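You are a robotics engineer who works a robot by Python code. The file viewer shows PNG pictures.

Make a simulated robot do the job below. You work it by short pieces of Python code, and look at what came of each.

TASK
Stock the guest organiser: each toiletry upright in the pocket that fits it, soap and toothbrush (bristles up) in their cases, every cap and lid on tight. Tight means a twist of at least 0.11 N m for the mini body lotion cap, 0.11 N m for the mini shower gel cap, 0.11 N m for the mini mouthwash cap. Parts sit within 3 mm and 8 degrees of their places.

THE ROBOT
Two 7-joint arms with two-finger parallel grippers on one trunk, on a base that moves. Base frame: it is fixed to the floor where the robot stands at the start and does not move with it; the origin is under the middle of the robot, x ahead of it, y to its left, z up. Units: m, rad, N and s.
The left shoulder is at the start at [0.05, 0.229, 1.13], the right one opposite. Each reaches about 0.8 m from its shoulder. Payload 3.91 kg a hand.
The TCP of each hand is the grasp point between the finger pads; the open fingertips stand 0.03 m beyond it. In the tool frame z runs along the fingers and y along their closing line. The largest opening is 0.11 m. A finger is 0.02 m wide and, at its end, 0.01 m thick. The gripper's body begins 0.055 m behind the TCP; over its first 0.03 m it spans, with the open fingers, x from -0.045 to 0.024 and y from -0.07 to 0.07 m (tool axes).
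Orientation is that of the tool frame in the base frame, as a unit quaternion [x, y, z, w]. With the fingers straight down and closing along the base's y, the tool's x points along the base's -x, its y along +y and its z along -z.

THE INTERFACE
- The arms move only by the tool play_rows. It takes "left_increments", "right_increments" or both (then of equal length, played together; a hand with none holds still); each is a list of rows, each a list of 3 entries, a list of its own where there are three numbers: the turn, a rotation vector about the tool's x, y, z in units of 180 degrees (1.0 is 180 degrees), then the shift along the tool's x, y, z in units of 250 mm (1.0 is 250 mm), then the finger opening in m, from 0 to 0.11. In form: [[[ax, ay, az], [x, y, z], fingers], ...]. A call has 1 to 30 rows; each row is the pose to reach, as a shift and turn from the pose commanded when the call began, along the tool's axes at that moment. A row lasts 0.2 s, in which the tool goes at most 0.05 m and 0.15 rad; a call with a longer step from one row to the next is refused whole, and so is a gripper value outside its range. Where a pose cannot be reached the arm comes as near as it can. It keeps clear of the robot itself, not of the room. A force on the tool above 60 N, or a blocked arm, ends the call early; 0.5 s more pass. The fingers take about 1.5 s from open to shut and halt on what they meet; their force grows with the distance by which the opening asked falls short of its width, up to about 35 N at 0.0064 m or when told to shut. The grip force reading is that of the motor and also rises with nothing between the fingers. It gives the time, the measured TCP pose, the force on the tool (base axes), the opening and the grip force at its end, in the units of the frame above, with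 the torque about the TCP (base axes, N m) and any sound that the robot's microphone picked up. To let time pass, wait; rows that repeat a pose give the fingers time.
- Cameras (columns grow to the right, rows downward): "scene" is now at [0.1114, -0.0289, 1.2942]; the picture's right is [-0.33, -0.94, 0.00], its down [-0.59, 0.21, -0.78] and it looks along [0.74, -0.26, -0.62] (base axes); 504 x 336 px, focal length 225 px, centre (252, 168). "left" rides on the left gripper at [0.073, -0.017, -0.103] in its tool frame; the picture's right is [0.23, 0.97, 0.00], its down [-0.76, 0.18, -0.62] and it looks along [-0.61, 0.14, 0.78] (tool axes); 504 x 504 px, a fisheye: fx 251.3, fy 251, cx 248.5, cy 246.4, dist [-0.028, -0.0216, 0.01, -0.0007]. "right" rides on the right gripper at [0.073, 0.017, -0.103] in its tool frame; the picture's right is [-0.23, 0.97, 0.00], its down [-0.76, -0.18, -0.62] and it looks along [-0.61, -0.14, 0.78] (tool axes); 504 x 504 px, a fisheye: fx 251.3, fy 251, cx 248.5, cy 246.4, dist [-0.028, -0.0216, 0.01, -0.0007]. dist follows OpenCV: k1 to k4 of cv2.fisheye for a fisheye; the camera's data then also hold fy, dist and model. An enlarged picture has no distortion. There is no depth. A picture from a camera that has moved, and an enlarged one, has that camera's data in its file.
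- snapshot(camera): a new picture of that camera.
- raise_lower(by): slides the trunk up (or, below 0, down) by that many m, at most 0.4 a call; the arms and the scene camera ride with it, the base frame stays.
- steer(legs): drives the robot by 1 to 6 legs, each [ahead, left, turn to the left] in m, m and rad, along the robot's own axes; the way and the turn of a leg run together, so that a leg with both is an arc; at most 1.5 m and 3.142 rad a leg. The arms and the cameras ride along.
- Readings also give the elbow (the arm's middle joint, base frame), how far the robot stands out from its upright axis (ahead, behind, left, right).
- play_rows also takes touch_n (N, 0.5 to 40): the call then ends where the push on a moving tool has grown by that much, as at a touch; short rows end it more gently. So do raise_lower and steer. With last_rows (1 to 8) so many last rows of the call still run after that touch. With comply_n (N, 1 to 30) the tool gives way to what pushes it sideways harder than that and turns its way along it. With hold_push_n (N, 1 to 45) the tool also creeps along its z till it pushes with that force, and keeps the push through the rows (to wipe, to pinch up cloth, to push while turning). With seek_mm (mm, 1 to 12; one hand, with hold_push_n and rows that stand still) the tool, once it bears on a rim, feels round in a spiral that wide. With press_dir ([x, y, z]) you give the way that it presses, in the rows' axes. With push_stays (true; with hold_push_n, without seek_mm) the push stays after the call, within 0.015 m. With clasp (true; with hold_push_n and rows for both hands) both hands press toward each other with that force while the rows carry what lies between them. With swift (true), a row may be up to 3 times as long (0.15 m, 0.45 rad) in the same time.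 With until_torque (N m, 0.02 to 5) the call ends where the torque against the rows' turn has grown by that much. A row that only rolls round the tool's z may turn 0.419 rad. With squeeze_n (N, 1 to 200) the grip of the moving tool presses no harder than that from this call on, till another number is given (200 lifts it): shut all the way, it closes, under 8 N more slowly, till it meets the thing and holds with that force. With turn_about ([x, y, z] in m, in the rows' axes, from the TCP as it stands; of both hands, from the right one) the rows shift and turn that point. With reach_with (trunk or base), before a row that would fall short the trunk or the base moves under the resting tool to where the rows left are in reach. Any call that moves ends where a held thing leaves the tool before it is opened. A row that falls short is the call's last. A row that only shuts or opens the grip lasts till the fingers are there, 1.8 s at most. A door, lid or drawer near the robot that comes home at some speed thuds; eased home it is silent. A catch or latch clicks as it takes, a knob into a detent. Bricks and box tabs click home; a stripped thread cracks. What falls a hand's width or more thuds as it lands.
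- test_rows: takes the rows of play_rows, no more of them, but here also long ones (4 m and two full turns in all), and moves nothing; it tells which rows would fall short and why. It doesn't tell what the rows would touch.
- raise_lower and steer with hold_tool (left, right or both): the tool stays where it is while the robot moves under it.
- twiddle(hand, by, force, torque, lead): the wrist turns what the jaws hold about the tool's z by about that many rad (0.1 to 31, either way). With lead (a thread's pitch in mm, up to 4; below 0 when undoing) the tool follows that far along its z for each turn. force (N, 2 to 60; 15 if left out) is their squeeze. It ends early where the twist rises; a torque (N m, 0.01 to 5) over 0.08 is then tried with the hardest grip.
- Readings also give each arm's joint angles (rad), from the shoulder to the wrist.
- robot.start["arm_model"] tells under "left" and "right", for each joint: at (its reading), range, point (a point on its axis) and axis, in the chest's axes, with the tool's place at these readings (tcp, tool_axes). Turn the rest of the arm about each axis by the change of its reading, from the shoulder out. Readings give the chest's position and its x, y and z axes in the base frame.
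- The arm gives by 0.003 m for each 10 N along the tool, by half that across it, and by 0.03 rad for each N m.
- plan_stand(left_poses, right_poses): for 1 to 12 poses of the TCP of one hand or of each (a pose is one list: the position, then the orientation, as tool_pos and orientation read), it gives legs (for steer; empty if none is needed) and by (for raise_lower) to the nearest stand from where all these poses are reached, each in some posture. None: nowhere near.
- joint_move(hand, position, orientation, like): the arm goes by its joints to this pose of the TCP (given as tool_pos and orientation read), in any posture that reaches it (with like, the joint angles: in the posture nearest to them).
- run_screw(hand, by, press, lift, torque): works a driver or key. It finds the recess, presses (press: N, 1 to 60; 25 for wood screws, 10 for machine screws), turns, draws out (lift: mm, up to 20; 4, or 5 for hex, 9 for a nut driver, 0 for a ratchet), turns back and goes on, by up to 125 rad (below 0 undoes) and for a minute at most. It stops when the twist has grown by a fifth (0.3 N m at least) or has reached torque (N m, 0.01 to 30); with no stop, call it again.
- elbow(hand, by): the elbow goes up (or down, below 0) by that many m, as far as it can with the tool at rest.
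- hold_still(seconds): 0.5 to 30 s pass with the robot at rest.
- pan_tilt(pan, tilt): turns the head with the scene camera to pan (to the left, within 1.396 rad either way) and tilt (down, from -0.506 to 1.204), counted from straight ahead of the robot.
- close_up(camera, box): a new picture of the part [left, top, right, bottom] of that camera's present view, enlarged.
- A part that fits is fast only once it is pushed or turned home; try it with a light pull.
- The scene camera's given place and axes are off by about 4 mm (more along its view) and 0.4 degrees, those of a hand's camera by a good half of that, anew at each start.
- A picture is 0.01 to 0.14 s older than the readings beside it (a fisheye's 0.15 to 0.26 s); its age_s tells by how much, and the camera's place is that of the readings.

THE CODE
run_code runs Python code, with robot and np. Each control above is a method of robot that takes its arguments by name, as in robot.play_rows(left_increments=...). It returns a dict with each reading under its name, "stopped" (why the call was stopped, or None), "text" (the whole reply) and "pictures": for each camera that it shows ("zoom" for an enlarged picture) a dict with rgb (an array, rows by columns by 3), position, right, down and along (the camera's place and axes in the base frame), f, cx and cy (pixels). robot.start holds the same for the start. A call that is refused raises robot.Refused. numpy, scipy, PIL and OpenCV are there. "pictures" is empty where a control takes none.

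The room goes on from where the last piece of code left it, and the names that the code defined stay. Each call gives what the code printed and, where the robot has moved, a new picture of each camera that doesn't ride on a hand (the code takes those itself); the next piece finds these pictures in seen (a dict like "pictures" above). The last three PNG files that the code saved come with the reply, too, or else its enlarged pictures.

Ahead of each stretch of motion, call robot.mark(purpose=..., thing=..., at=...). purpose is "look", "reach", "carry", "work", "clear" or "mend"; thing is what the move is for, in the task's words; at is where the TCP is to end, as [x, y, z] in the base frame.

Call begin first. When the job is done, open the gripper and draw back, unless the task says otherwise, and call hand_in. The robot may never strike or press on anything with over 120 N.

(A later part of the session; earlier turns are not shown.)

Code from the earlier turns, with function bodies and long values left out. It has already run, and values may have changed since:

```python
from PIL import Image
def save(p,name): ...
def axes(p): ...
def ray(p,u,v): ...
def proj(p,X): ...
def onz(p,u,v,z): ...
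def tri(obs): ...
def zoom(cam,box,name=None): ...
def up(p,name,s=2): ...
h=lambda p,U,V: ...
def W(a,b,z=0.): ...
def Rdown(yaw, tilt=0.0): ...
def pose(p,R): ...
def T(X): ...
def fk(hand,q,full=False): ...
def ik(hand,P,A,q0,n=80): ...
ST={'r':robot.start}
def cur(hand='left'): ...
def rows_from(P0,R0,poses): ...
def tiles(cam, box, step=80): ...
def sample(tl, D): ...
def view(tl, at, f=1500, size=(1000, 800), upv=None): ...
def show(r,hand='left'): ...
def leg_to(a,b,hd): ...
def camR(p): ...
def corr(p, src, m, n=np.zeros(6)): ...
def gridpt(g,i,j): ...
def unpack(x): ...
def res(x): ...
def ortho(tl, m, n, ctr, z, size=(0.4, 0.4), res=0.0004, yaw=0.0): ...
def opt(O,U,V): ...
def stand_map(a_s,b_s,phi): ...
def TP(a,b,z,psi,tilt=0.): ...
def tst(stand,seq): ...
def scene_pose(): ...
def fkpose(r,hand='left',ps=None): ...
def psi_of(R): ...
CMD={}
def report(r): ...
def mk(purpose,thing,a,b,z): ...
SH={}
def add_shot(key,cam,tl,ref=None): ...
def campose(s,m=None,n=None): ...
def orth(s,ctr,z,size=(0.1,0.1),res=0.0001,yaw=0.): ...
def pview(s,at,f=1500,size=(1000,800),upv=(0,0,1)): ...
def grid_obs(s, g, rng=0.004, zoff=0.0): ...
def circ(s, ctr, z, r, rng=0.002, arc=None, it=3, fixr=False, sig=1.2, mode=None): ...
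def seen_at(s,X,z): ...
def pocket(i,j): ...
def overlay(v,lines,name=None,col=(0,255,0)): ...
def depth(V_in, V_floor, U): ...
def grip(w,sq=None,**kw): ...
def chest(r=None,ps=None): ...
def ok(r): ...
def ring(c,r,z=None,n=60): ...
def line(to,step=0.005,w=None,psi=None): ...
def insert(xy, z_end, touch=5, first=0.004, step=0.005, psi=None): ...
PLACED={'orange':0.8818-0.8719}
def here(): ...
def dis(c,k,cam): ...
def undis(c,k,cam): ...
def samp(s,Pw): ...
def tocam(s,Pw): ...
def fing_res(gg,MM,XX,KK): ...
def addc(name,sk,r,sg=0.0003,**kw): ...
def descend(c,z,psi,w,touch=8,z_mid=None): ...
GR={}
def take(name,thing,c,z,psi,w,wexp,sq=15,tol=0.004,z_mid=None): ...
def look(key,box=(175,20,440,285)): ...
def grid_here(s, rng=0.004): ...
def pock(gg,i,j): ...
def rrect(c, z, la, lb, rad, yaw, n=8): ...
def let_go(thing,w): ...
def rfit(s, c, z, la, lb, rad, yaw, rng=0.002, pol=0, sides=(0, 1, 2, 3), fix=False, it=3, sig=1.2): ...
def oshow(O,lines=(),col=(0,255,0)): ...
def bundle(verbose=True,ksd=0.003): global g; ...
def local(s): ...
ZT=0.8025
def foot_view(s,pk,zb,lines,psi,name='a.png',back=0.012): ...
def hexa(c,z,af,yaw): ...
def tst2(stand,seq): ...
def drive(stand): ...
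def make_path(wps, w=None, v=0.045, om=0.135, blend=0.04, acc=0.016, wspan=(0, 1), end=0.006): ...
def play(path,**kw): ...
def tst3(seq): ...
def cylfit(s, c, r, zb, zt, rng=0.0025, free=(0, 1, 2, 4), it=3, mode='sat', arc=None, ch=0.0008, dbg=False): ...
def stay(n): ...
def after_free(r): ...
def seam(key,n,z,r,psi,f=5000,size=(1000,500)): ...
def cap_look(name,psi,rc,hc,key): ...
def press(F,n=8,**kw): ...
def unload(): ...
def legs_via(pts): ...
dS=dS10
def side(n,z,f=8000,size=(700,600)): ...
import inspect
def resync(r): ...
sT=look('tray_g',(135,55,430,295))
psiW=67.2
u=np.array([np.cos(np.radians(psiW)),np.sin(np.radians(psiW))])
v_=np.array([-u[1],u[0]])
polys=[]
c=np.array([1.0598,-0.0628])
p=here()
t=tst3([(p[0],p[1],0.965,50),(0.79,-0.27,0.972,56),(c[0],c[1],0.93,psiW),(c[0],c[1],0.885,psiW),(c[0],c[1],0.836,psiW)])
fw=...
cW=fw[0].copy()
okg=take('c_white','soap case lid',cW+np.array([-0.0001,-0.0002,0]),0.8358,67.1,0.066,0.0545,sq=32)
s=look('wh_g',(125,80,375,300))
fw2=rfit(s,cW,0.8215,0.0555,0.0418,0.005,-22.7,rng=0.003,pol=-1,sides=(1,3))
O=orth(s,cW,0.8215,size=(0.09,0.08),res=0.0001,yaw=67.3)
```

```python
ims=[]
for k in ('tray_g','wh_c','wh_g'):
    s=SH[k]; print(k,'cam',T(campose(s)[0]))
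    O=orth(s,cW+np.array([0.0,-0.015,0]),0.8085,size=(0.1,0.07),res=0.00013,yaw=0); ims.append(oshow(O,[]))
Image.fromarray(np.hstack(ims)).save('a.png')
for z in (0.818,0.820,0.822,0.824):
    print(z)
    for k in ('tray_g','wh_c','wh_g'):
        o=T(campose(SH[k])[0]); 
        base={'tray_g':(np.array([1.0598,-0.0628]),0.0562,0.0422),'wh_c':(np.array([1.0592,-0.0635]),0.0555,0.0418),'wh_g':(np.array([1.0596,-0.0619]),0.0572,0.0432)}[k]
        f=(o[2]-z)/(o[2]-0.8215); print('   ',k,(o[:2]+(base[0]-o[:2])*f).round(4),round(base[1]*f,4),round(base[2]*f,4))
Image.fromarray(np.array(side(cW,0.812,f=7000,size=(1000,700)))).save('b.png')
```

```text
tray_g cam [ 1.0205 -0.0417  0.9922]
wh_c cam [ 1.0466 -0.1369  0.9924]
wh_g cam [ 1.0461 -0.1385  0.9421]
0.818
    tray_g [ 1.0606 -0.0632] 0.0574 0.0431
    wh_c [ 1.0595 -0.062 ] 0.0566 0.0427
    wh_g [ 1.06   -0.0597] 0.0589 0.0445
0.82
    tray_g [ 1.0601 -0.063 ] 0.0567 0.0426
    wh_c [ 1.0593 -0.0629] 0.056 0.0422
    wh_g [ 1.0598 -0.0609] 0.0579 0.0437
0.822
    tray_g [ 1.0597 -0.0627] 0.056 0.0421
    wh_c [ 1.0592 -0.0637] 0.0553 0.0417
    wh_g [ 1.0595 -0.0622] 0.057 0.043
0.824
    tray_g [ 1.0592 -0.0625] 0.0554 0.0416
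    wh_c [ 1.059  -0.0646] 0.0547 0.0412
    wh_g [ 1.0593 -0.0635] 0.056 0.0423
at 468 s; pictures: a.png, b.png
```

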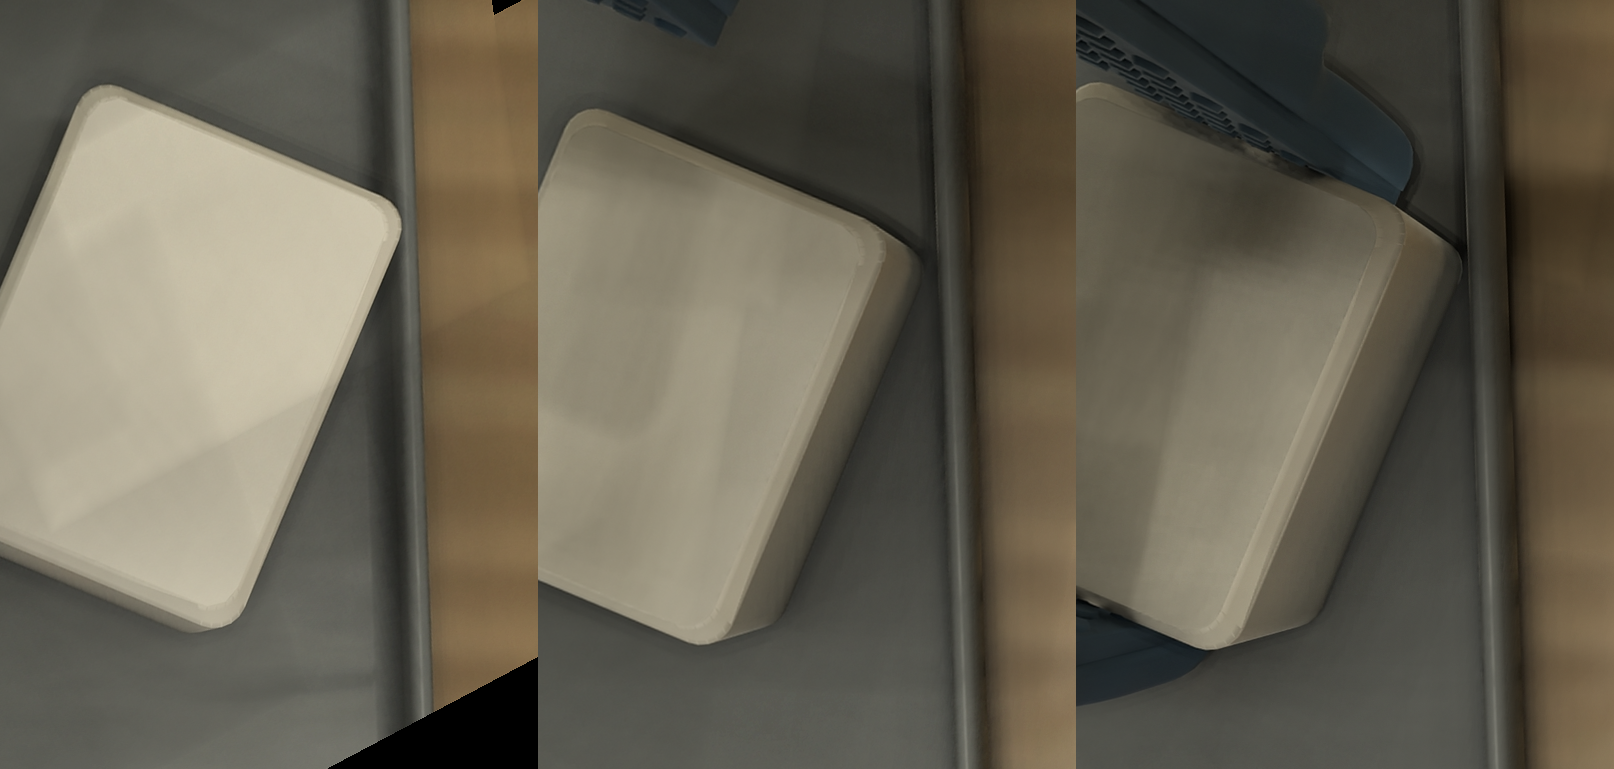

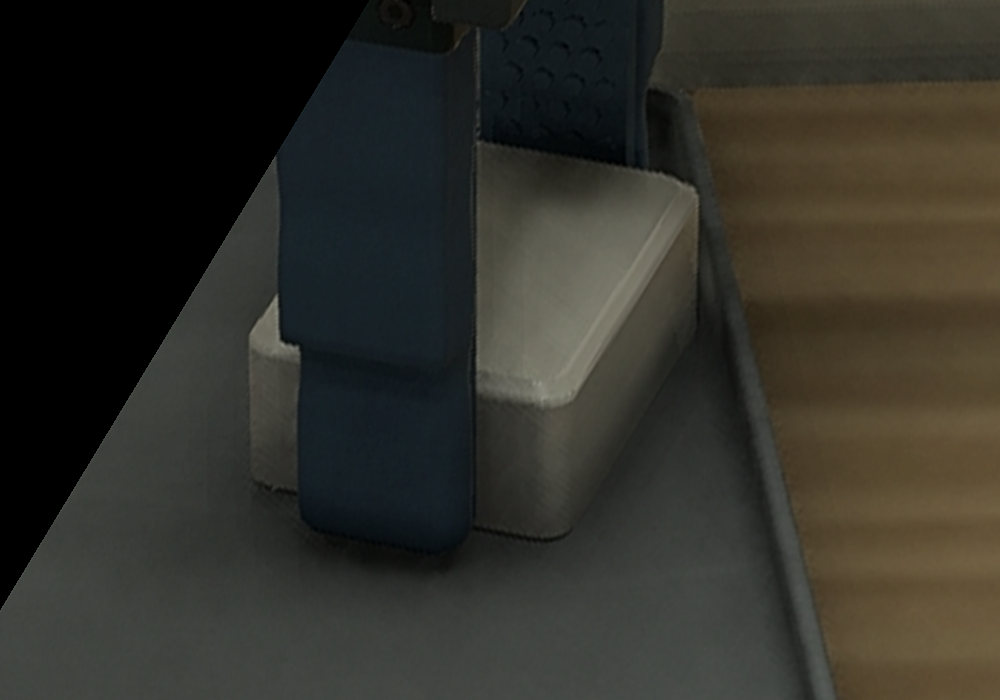

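```python
print(list(SH.keys())[-60:])
nD=np.array([0.620,-0.218,0.8464])
ps=scene_pose(); uv=proj(ps,W(*nD)); sS=add_shot('dishS','S',tiles('scene',[uv[0]-42,uv[1]-28,uv[0]+42,uv[1]+28]))
O=orth(sS,nD+dS,0.8464,size=(0.07,0.08),res=0.0001,yaw=4.8)
Image.fromarray(oshow(O,[rrect(nD+dS,0.8464,0.0515,0.0377,0.003,94.8)])).save('a.png'); print(dS)
```

```text
['L20', 'L21', 'L22', 'L22b', 'S3', 'R3', 'L22c', 'L23', 'L24', 'R4', 'L25', 'L26', 'L27', 'S5', 'L28', 'S6', 'L29', 'S7', 'L30', 'S8', 'L31', 'S9', 't', 'L32', 'L33', 'L33s', 'L34', 'L35', 'L35s', 'L36', 'S10', 'L37', 'L37s', 'ts', 'bl_t1', 'bl_t2', 'pu_c', 'pu_g', 'pu_h', 'pu_hs', 'pu_i', 'pu_is', 'pu_t', 'gr_c', 'tray_g', 'gr_g', 'gr_h', 'gr_hs', 'gr_i', 'gr_is', 'gr_t', 'ye_c', 'ye_g', 'ye_h', 'ye_hs', 'ye_i', 'ye_is', 'ye_s', 'wh_c', 'wh_g']
[-0.0001  0.0011  0.0006]
at 468 s; pictures: a.png
```

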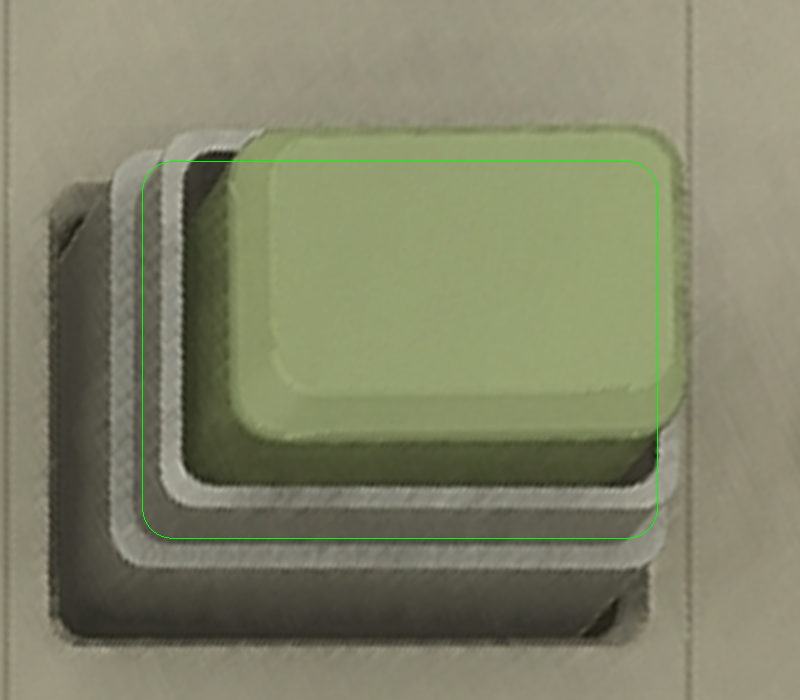

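```python
for k in ['L23','L24','L25','L26','L27','L28','L29','L30','L31','L32','L33','L34','L35','L36','L37','ye_h','ye_i','pu_h','pu_t','bl_t1','bl_t2']:
    s=SH[k]; O=orth(s,nD,0.8464,size=(0.07,0.08),res=0.0004,yaw=4.8); print(k,T(campose(s)[0]),round(float((O['rgb'].sum(2)>3).mean()),2))
print('scene',T(campose(sS)[0]))
```

```text
L23 [0.9136 0.5685 1.0021] 0.0
L24 [ 0.6495 -0.36    0.9912] 0.82
L25 [0.793  0.1524 1.1059] 0.0
L26 [0.9433 0.4387 1.089 ] 0.0
L27 [ 0.6085 -0.1659  1.1346] 0.18
L28 [0.9703 0.4871 0.9952] 0.0
L29 [ 0.5466 -0.1537  0.9802] 0.17
L30 [0.9318 0.0266 0.9872] 0.0
L31 [ 0.5627 -0.1407  1.0022] 0.0
L32 [ 0.9305 -0.0823  0.9886] 0.0
L33 [ 0.6843 -0.0787  1.0516] 0.0
L34 [ 1.0148 -0.0762  0.9947] 0.0
L35 [ 0.5829 -0.0825  1.0252] 0.0
L36 [ 0.9451 -0.0615  0.9967] 0.0
L37 [ 0.6927 -0.2865  1.0513] 0.53
ye_h [ 0.5911 -0.3551  1.0021] 0.98
ye_i [ 0.5892 -0.3557  0.9872] 0.86
pu_h [ 0.6895 -0.3534  1.0475] 0.26
pu_t [ 0.7453 -0.3521  1.0267] 0.88
bl_t1 [ 0.7232 -0.2876  1.0309] 0.46
bl_t2 [ 0.6921 -0.286   1.0303] 0.42
scene [ 0.3154 -0.0179  1.2758]
at 468 s; pictures: none, as the robot has not moved
```

```python
ims=[]
for k in ['L24','ye_h','pu_t','L37']:
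    s=SH[k]; O=orth(s,nD,0.8464,size=(0.07,0.08),res=0.000125,yaw=4.8); ims.append(oshow(O,[rrect(nD,0.8464,0.0518,0.0378,0.003,94.8)]))
Image.fromarray(np.vstack([np.hstack(ims[:2]),np.hstack(ims[2:])])).save('a.png')
```

```text
at 468 s; pictures: a.png
```

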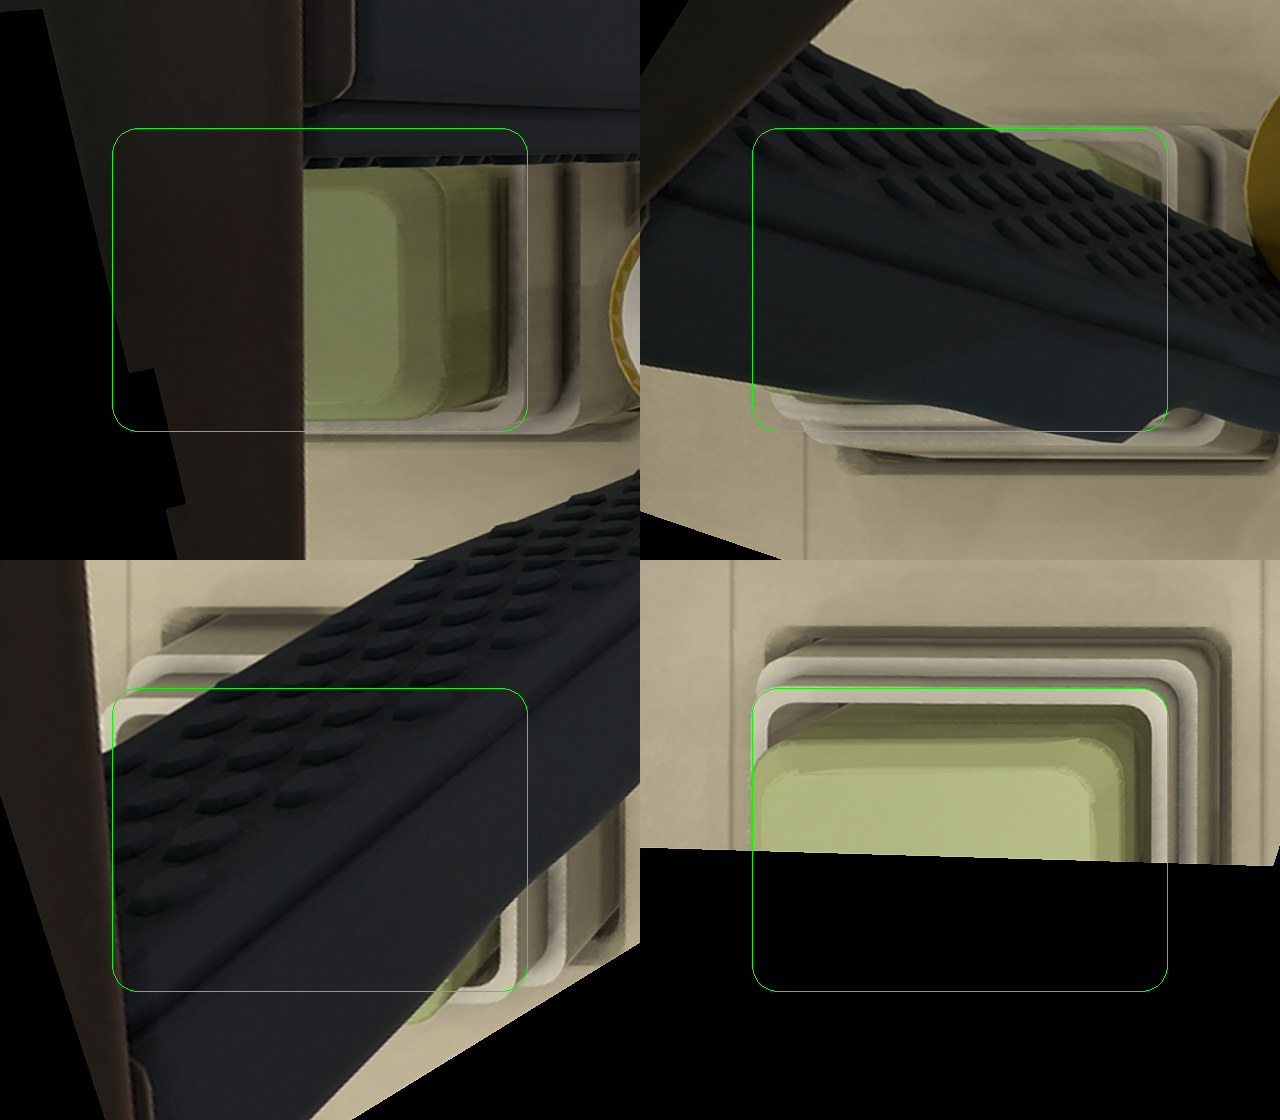

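```python
tg=nD[:2]-np.array([0.0003,0]); zh=GR['c_white']['z']+0.8595-ZT; p=here()
mk('carry','soap case lid',tg[0],tg[1],zh-0.018)
r=play(make_path([(p[0]-0.002,p[1],0.90,67),(0.80,-0.245,0.972,28),(tg[0],tg[1]-0.004,0.968,4.7),(tg[0],tg[1],zh,4.7)],blend=[0.04,0.06,0.035]))
def lid_look(key):
    s=look(key,(135,60,375,300)); P,R=s['ref']; zb=ZT+T(P)[2]-GR['c_white']['z']
    O=orth(s,nD[:2]-[0.012,0.001],zb,size=(0.08,0.08),res=0.00009,yaw=4.8)
    A_=oshow(O,[rrect(nD,0.8464,0.0518,0.0378,0.003,94.8),rrect(nD,0.8404,0.056,0.042,0.004,94.8),rrect(nD,zb,0.056,0.042,0.004,94.8)])
    Image.fromarray(A_).save('a.png'); Image.fromarray(np.array(side(nD,0.85,f=7000,size=(1100,800)))).save('b.png'); print('tool',T(P),psi_of(R),'lid bottom',zb); return s,zb
if ok(r): s,zb=lid_look('wh_h')
```

```text
stop: None | T [ 0.6208 -0.2168  0.8923] yawT 4.9 zaxis [ 0.  0. -1.] w 0.0548 gf 34.8 F [-0.9, -0.4, -1.0] Tq [0.01, 0.01, 0.01]
   q [1.131, 1.176, -1.166, 2.135, -1.712, 1.655, -0.78] elbow [0.8   0.023 1.06 ] chest [0.2648 0.0892 1.1103] base [0.277, -0.0164, -1.727] clock 471.6
   fk [ 0.6203 -0.2164  0.8926] fk-cmd mm [ 0.63  1.56 -0.08] mrad [1.4 0.2 1.7] | read-fk mm [ 0.47 -0.34 -0.26] mrad [-1.4 -0.2  1.3]
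    ["left joints allow a turn about the tool's z of: [2.094, -3.665]", 'stops so far: 2, the hardest at 70 N']
tool [ 0.6203 -0.2164  0.8926] 4.800096181384481 lid bottom 0.8594151482934639
at 472 s; pictures: scene, a.png, b.png
```

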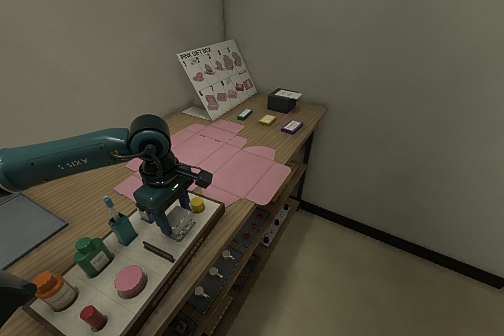

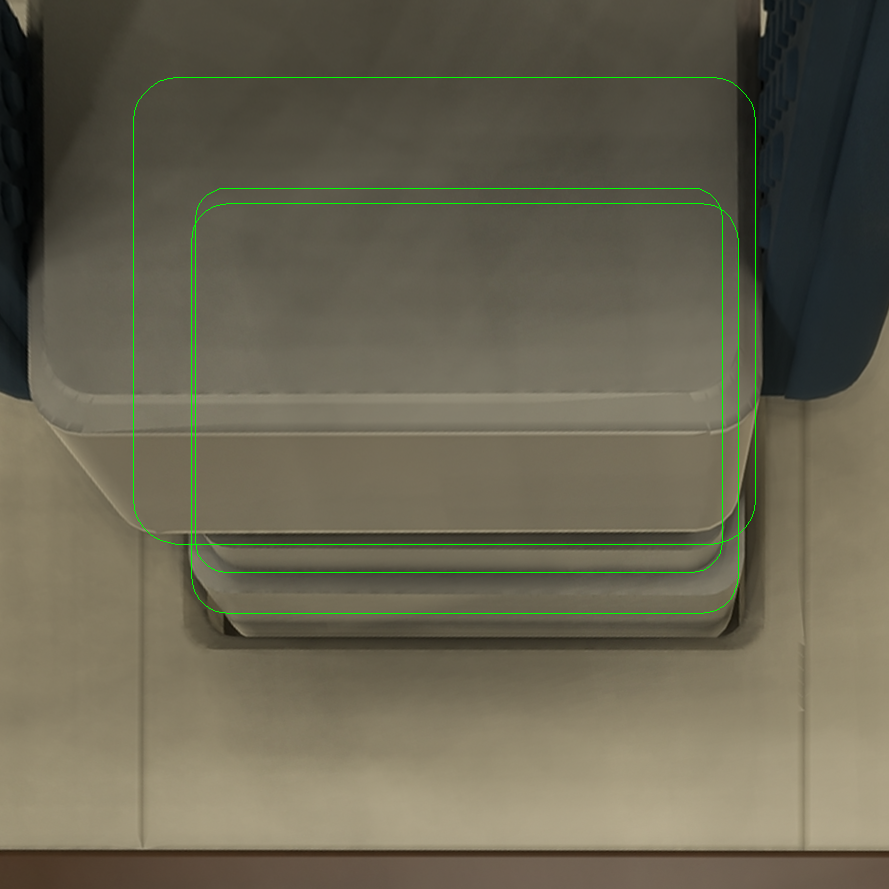

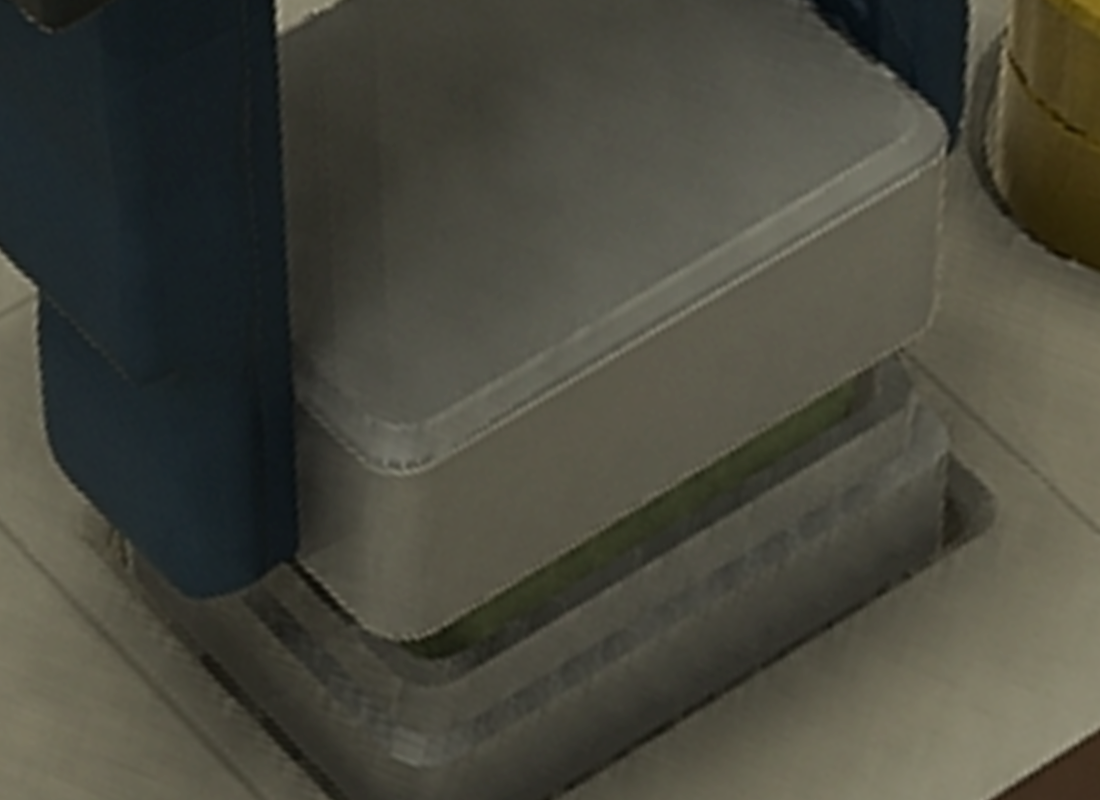

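```python
def polar(s,pt,z0,z1,half=0.006,res=0.00004,resz=0.00006):
    o=T(campose(s)[0]); d=np.array(pt[:2])-o[:2]; d/=np.linalg.norm(d); rt=np.array([d[1],-d[0]])
    xs=np.arange(-half,half,res); zs=np.arange(z1,z0,-resz)
    Q=np.array(pt[:2])[None,None,:]+xs[None,:,None]*rt[None,None,:]
    Q=np.broadcast_to(Q,(len(zs),len(xs),2))
    X=Q[...,0:1]*W(1,0)+Q[...,1:2]*W(0,1)+zs[:,None,None]*np.array([0,0,1.])
    return samp(s,X),rt
def corner(c,yaw,la,lb,rad,su,sv,s):
    u=np.array([np.cos(np.radians(yaw)),np.sin(np.radians(yaw))]); v_=np.array([-u[1],u[0]])
    cc=np.array(c[:2])+su*u*(la/2-rad)+sv*v_*(lb/2-rad); o=T(campose(s)[0]); d=cc-o[:2]; d/=np.linalg.norm(d); rt=np.array([d[1],-d[0]])
    return cc+rt*np.sign(rt@(cc-np.array(c[:2])))*rad
def corners_view(sL,sS,c,yaw,la,lb,rad,spec,z0,z1,name='a.png'):
    ims=[]
    for cam,su,sv in spec:
        s_=sL if cam=='L' else sS
        pt=corner(c,yaw,la,lb,rad,su,sv,s_); I,rt=polar(s_,pt,z0,z1); I=I.astype(float); lo,hi=np.percentile(I,1),np.percentile(I,99.5)
        I=np.clip((I-lo)/(hi-lo)*255,0,255).astype(np.uint8); I[::20,150]=(0,255,0); I[:,-1]=255; ims.append(I); print(cam,su,sv,'right =',rt.round(2))
    Image.fromarray(np.hstack(ims)).save(name)
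corners_view(SH['wh_h'],SH['ts'],nD,4.8,0.042,0.056,0.004,[('L',-1,1),('L',-1,-1),('S',-1,-1),('S',-1,1)],0.828,0.882)
```

```text
L -1 1 right = [ 0.68 -0.73]
L -1 -1 right = [-0.14 -0.99]
S -1 -1 right = [-0.62 -0.78]
S -1 1 right = [-0.52 -0.86]
at 472 s; pictures: a.png
```

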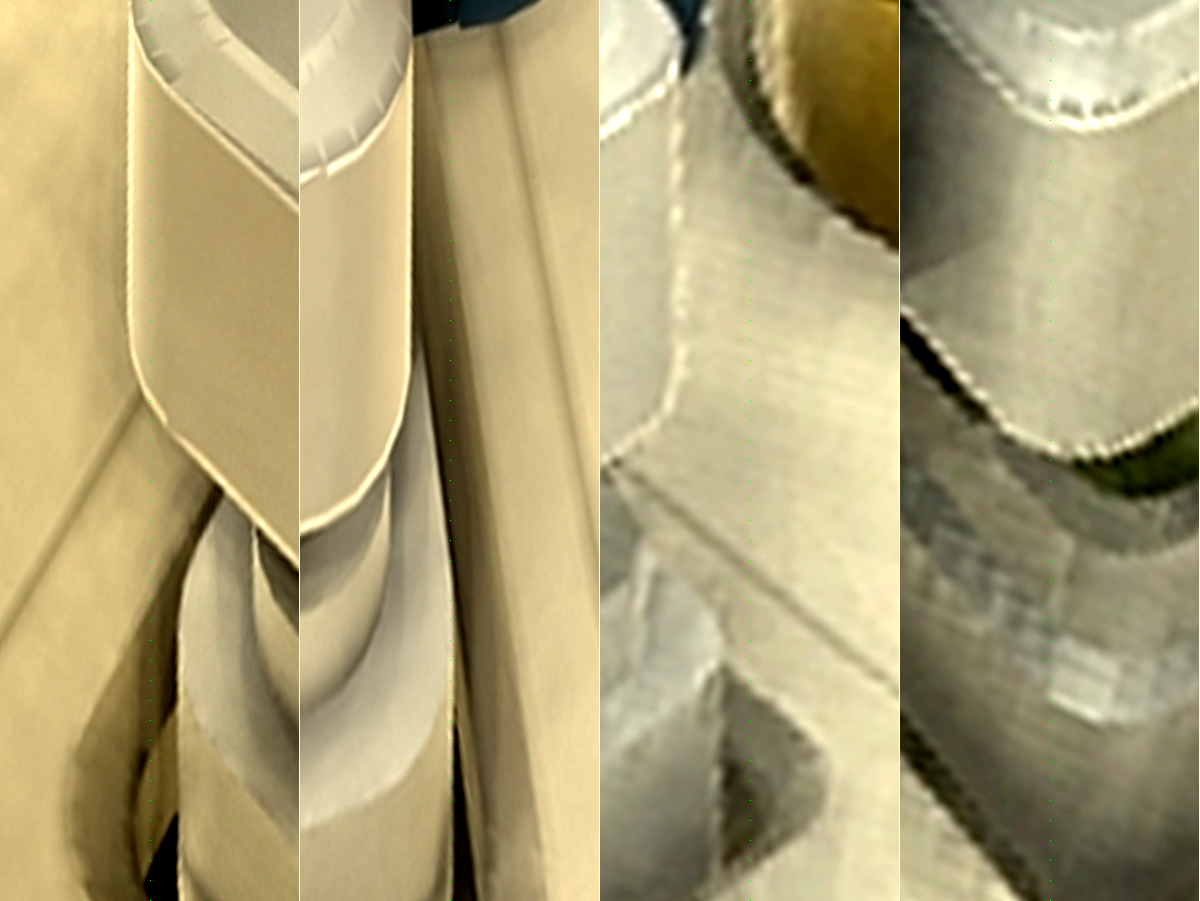

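```python
r=insert((0.6206,-0.2193),0.8835,touch=4,first=0.003,step=0.004,psi=4.5)
s,zb=lid_look('wh_i')
corners_view(SH['wh_i'],SH['ts'],nD,4.8,0.042,0.056,0.004,[('L',-1,1),('L',-1,-1),('S',-1,-1),('S',-1,1)],0.822,0.876,name='c.png')
```

```text
stop: None | T [ 0.6202 -0.2183  0.8828] yawT 4.9 zaxis [ 0.  0. -1.] w 0.0548 gf 35.0 F [0.9, 0.3, 0.0] Tq [0.0, -0.02, 0.0]
   q [1.114, 1.171, -1.176, 2.124, -1.733, 1.634, -0.785] elbow [0.799 0.026 1.06 ] chest [0.2648 0.0891 1.1103] base [0.277, -0.0164, -1.727] clock 472.5
   fk [ 0.6207 -0.2187  0.8836] fk-cmd mm [0.06 0.58 0.07] mrad [-0.4  1.6  6.5] | read-fk mm [-0.45  0.42 -0.77] mrad [ 0.4 -1.6  0.1]
    ["left joints allow a turn about the tool's z of: [2.094, -3.84]", 'stops so far: 2, the hardest at 70 N']
tool [ 0.6207 -0.2187  0.8836] 4.870420525068799 lid bottom 0.8504274680811464
L -1 1 right = [ 0.7  -0.71]
L -1 -1 right = [-0.1  -0.99]
S -1 -1 right = [-0.62 -0.78]
S -1 1 right = [-0.52 -0.86]
at 473 s; pictures: scene, a.png, b.png, c.png
```

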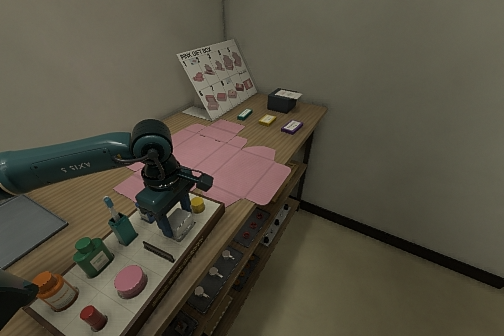

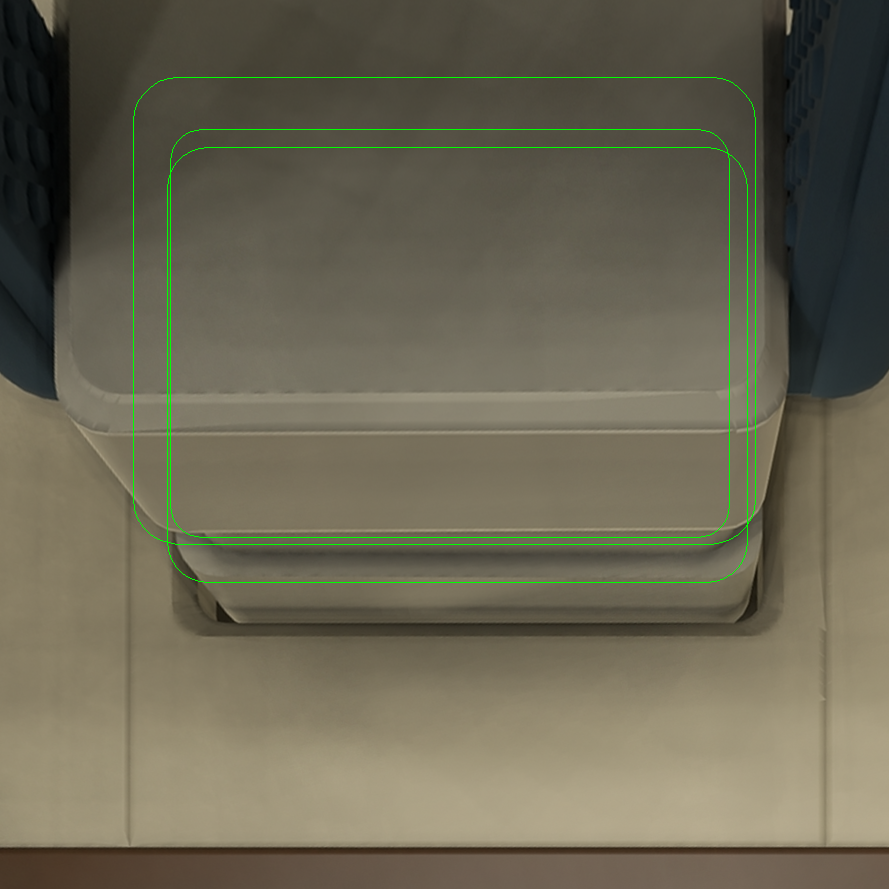

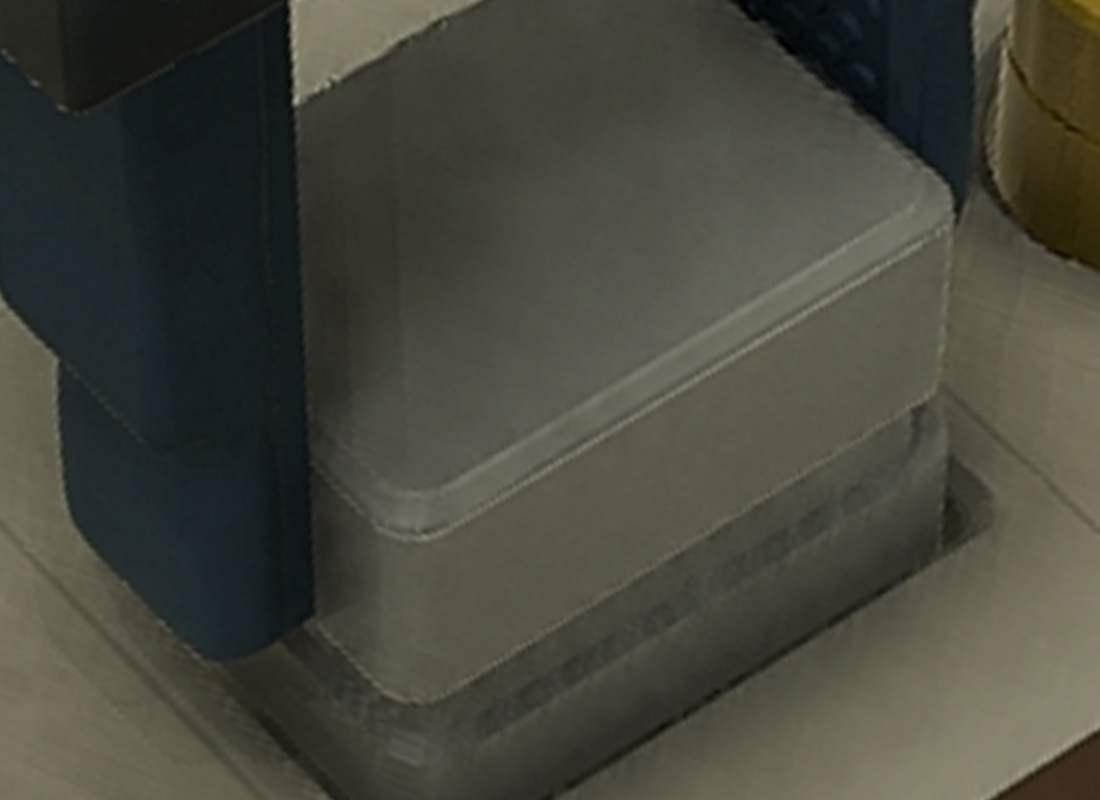

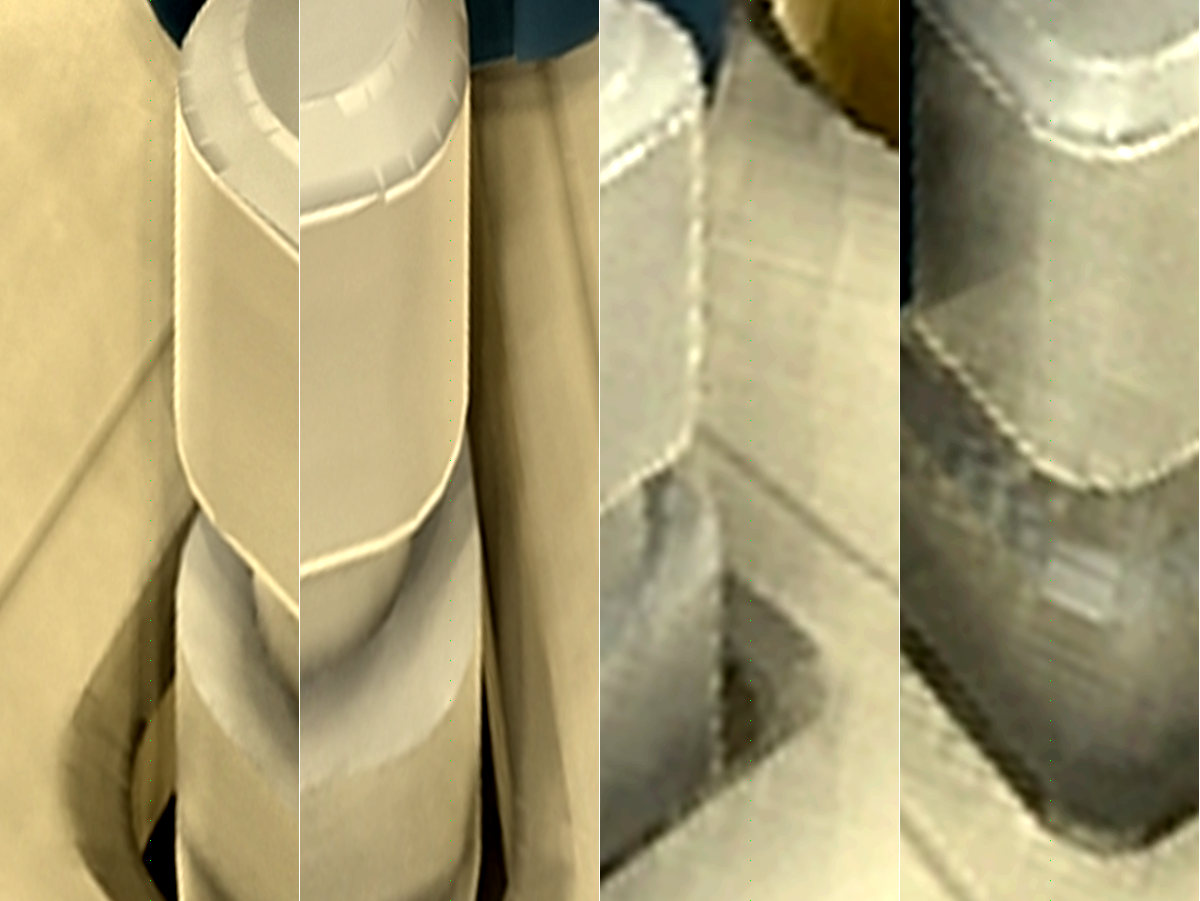

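```python
r=insert((0.6201,-0.2197),0.8715,touch=5,first=0.002,step=0.004)
s,zb=lid_look('wh_j')
```

```text
stop: stopped in row 4 (left hand): the force on the tool changed by as much as was asked; the commanded pose now lies on the row's line, as far along as the tool got | T [ 0.6206 -0.2192  0.8766] yawT 4.4 zaxis [ 0.    -0.002 -1.   ] w 0.0548 gf 35.0 F [0.3, -0.8, 1.2] Tq [-0.01, -0.02, 0.0]
   q [1.101, 1.166, -1.183, 2.117, -1.751, 1.621, -0.796] elbow [0.797 0.024 1.055] chest [0.2646 0.0892 1.1103] base [0.277, -0.0164, -1.727] clock 474.0
   fk [ 0.6207 -0.22    0.8769] fk-cmd mm [ 0.55 -0.29  5.42] mrad [-1.8 -0.4 -2.3] | read-fk mm [-0.08  0.77 -0.32] mrad [-0.1 -0.   0.6]
    ["left joints allow a turn about the tool's z of: [2.094, -3.84]", 'stops so far: 2, the hardest at 70 N', "stopped in row 4 (left hand): the force on the tool changed by as much as was asked; the commanded pose now lies on the row's line, as far along as the tool got"]
tool [ 0.6207 -0.22    0.8769] 4.369994892268545 lid bottom 0.8437817575542704
at 474 s; pictures: scene, a.png, b.png
```

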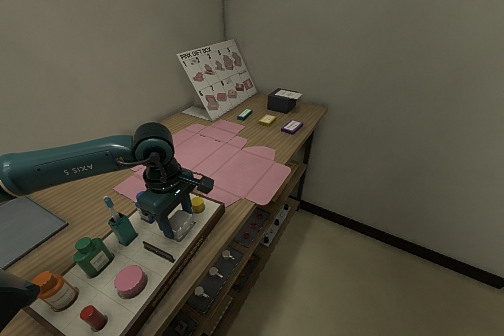

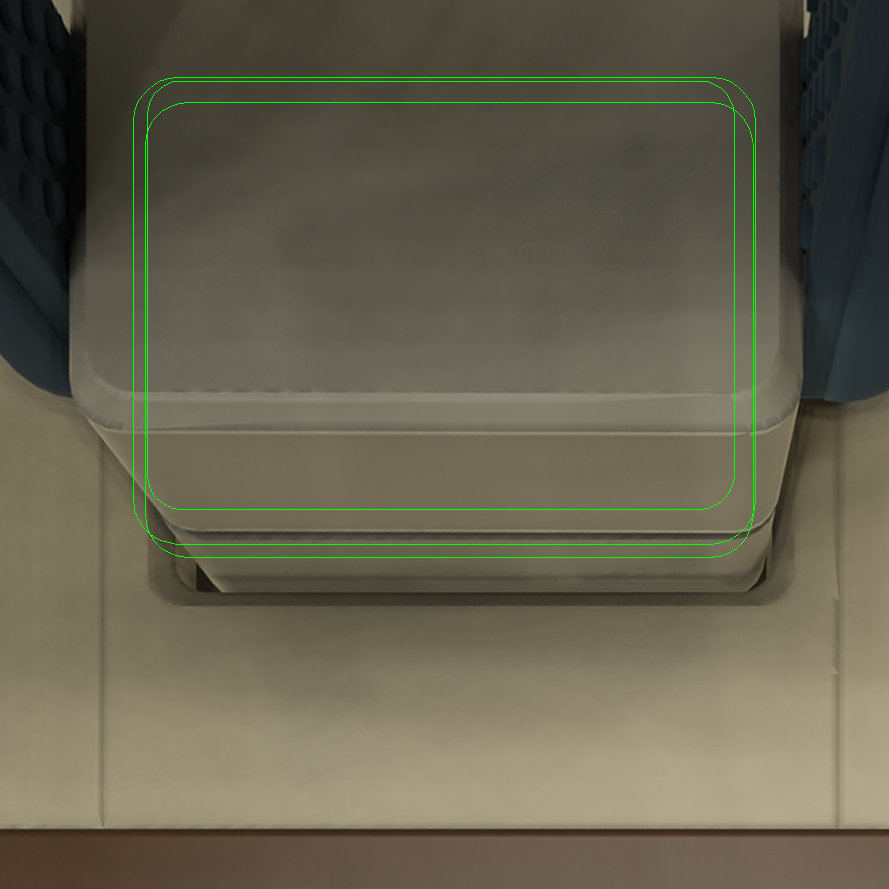

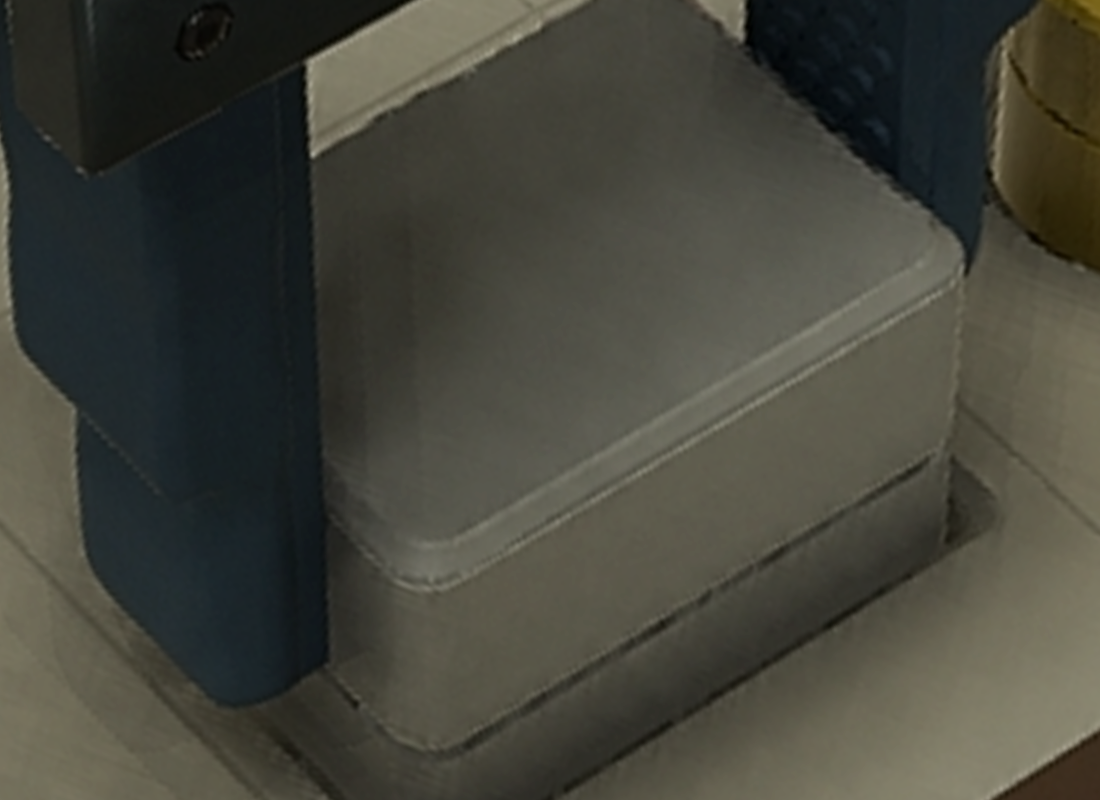

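```python
CMD['P'][2]=ST['fk'][0][2]; p=here(); mk('work','soap case lid',p[0],p[1],p[2]-0.0015)
r=press(22)
s,zb=lid_look('wh_k')
```

```text
stop: None | T [ 0.62   -0.219   0.8749] yawT 4.4 zaxis [ 0.002 -0.008 -1.   ] w 0.0548 gf 34.5 F [2.2, 0.0, 22.2] Tq [0.15, -0.09, -0.02]
   q [1.094, 1.166, -1.183, 2.117, -1.759, 1.614, -0.796] elbow [0.796 0.021 1.055] chest [0.2641 0.0909 1.1124] base [0.277, -0.0164, -1.727] clock 475.8
   fk [ 0.62   -0.2197  0.8755] fk-cmd mm [-0.08  0.04 -1.41] mrad [-6.7 -1.6 -1.9] | read-fk mm [-0.06  0.62 -0.61] mrad [-1.1 -0.2  0.2]
    ["left joints allow a turn about the tool's z of: [2.094, -3.84]", 'heard: snap', 'stops so far: 2, the hardest at 70 N']
   mean force [1.83, 1.12, 18.15]
tool [ 0.62   -0.2197  0.8755] 4.391761097323203 lid bottom 0.8423723699029299
at 476 s; pictures: scene, a.png, b.png
```

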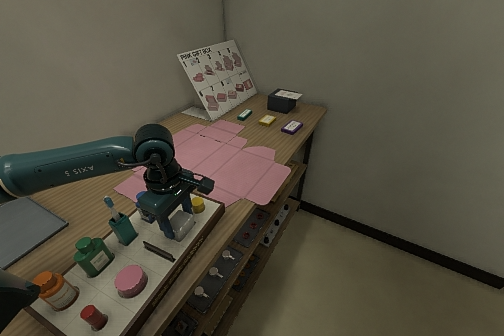

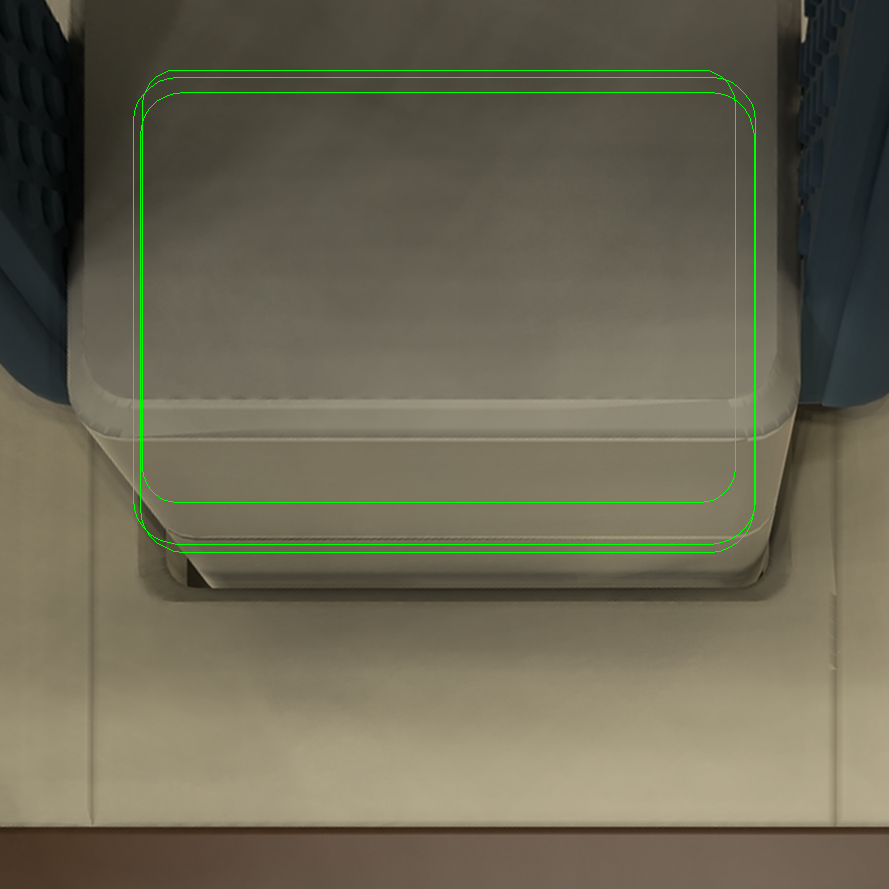

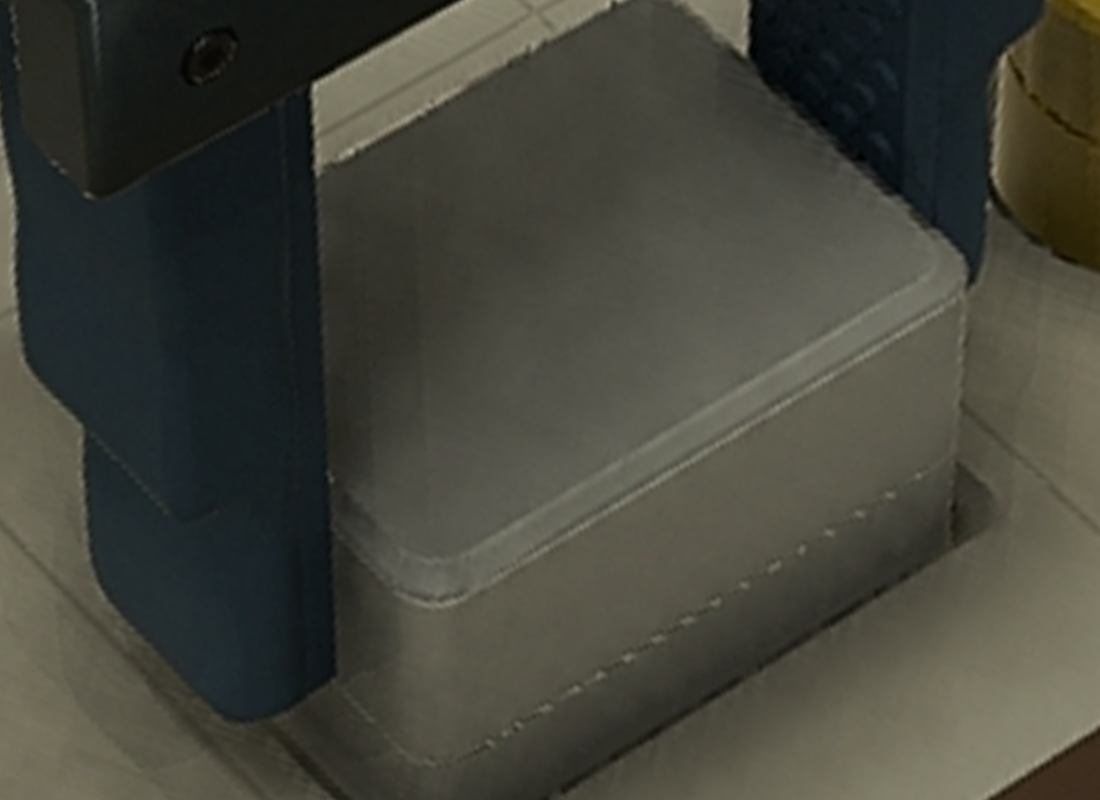

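```python
r=unload(); r=let_go('soap case lid',0.064)
c=np.array([1.067,0.1145]); psiT=98.6; p=here()
t=tst3([(p[0],p[1],0.965,4.5),(0.80,-0.24,0.975,40),(c[0],c[1],0.96,psiT),(c[0],c[1],0.93,psiT),(c[0],c[1],0.867,psiT),(0.9,-0.02,1.02,97),(0.702,-0.14,1.045,94.8),(0.704,-0.142,0.96,94.8)]); print(t)
if t.startswith('every'):
    mk('reach','toothbrush case cover',c[0],c[1],0.867)
    r=play(make_path([(p[0],p[1]-0.002,0.97,4.5),(0.81,-0.25,0.975,38),(c[0]-0.003,c[1]-0.004,0.968,psiT),(c[0],c[1],0.93,psiT)],w=0.046,blend=[0.035,0.06,0.03],wspan=(0.3,1)))
    if ok(r):
        s=look('te_c',(150,100,350,300))
        O=orth(s,c,0.877,size=(0.07,0.06),res=0.00008,yaw=psiT)
        Image.fromarray(oshow(O,[rrect(c,0.877,0.031,0.0256,0.004,psiT)])).save('a.png')
        Image.fromarray(robot.snapshot(camera='left')['pictures']['left']['rgb']).resize((1008,1008),Image.LANCZOS).save('b.png')
        Image.fromarray(np.array(side(np.array([0.704,-0.142]),0.925,f=5000,size=(700,900)))).save('c.png')
```

```text
stop: None | T [ 0.621  -0.2206  0.8763] yawT 4.4 zaxis [ 0.002  0.    -1.   ] w 0.0548 gf 34.5 F [1.5, -0.3, -0.9] Tq [0.03, 0.01, 0.02]
   q [1.098, 1.164, -1.18, 2.117, -1.751, 1.623, -0.794] elbow [0.799 0.022 1.054] chest [0.2658 0.0894 1.1116] base [0.277, -0.0164, -1.727] clock 476.7
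   fk [ 0.6202 -0.22    0.8764] fk-cmd mm [ 0.05 -0.3   0.55] mrad [-0.3  0.4 -1.6] | read-fk mm [ 0.83 -0.57 -0.07] mrad [ 0.7 -2.3 -0.1]
    ["left joints allow a turn about the tool's z of: [2.094, -3.84]", 'stops so far: 2, the hardest at 70 N']
stop: None | T [ 0.621  -0.2206  0.8768] yawT 4.4 zaxis [ 0.002  0.    -1.   ] w 0.064 gf 0.0 F [0.0, -0.2, -0.3] Tq [0.0, -0.01, 0.01]
   q [1.098, 1.164, -1.18, 2.117, -1.751, 1.623, -0.794] elbow [0.798 0.022 1.054] chest [0.2656 0.0894 1.1119] base [0.277, -0.0164, -1.727] clock 477.3
   fk [ 0.6201 -0.2199  0.8767] fk-cmd mm [ 0.05 -0.23  0.33] mrad [-0.4  0.3 -1.5] | read-fk mm [ 0.84 -0.64  0.1 ] mrad [ 0.8 -2.3 -0.1]
    ["left joints allow a turn about the tool's z of: [2.094, -3.84]", 'stops so far: 2, the hardest at 70 N']
every row is in reach
stop: None | T [1.0657 0.1166 0.931 ] yawT 98.9 zaxis [-0.002  0.001 -1.   ] w 0.046 gf 0.2 F [0.3, 0.4, 0.0] Tq [-0.01, 0.04, 0.02]
   q [1.157, 1.857, -1.377, 0.887, -1.354, 1.491, -1.025] elbow [0.782 0.213 1.141] chest [0.2666 0.0899 1.109 ] base [0.277, -0.0164, -1.727] clock 481.7
   fk [1.0667 0.1173 0.9298] fk-cmd mm [-0.25  2.78 -0.18] mrad [3.7 4.4 5.1] | read-fk mm [-1.08 -0.73  1.18] mrad [-2.7 -2.7 -0.6]
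    ["left joints allow a turn about the tool's z of: [1.92, -4.014]", 'stops so far: 2, the hardest at 70 N']
at 482 s; pictures: scene, a.png, b.png, c.png
```

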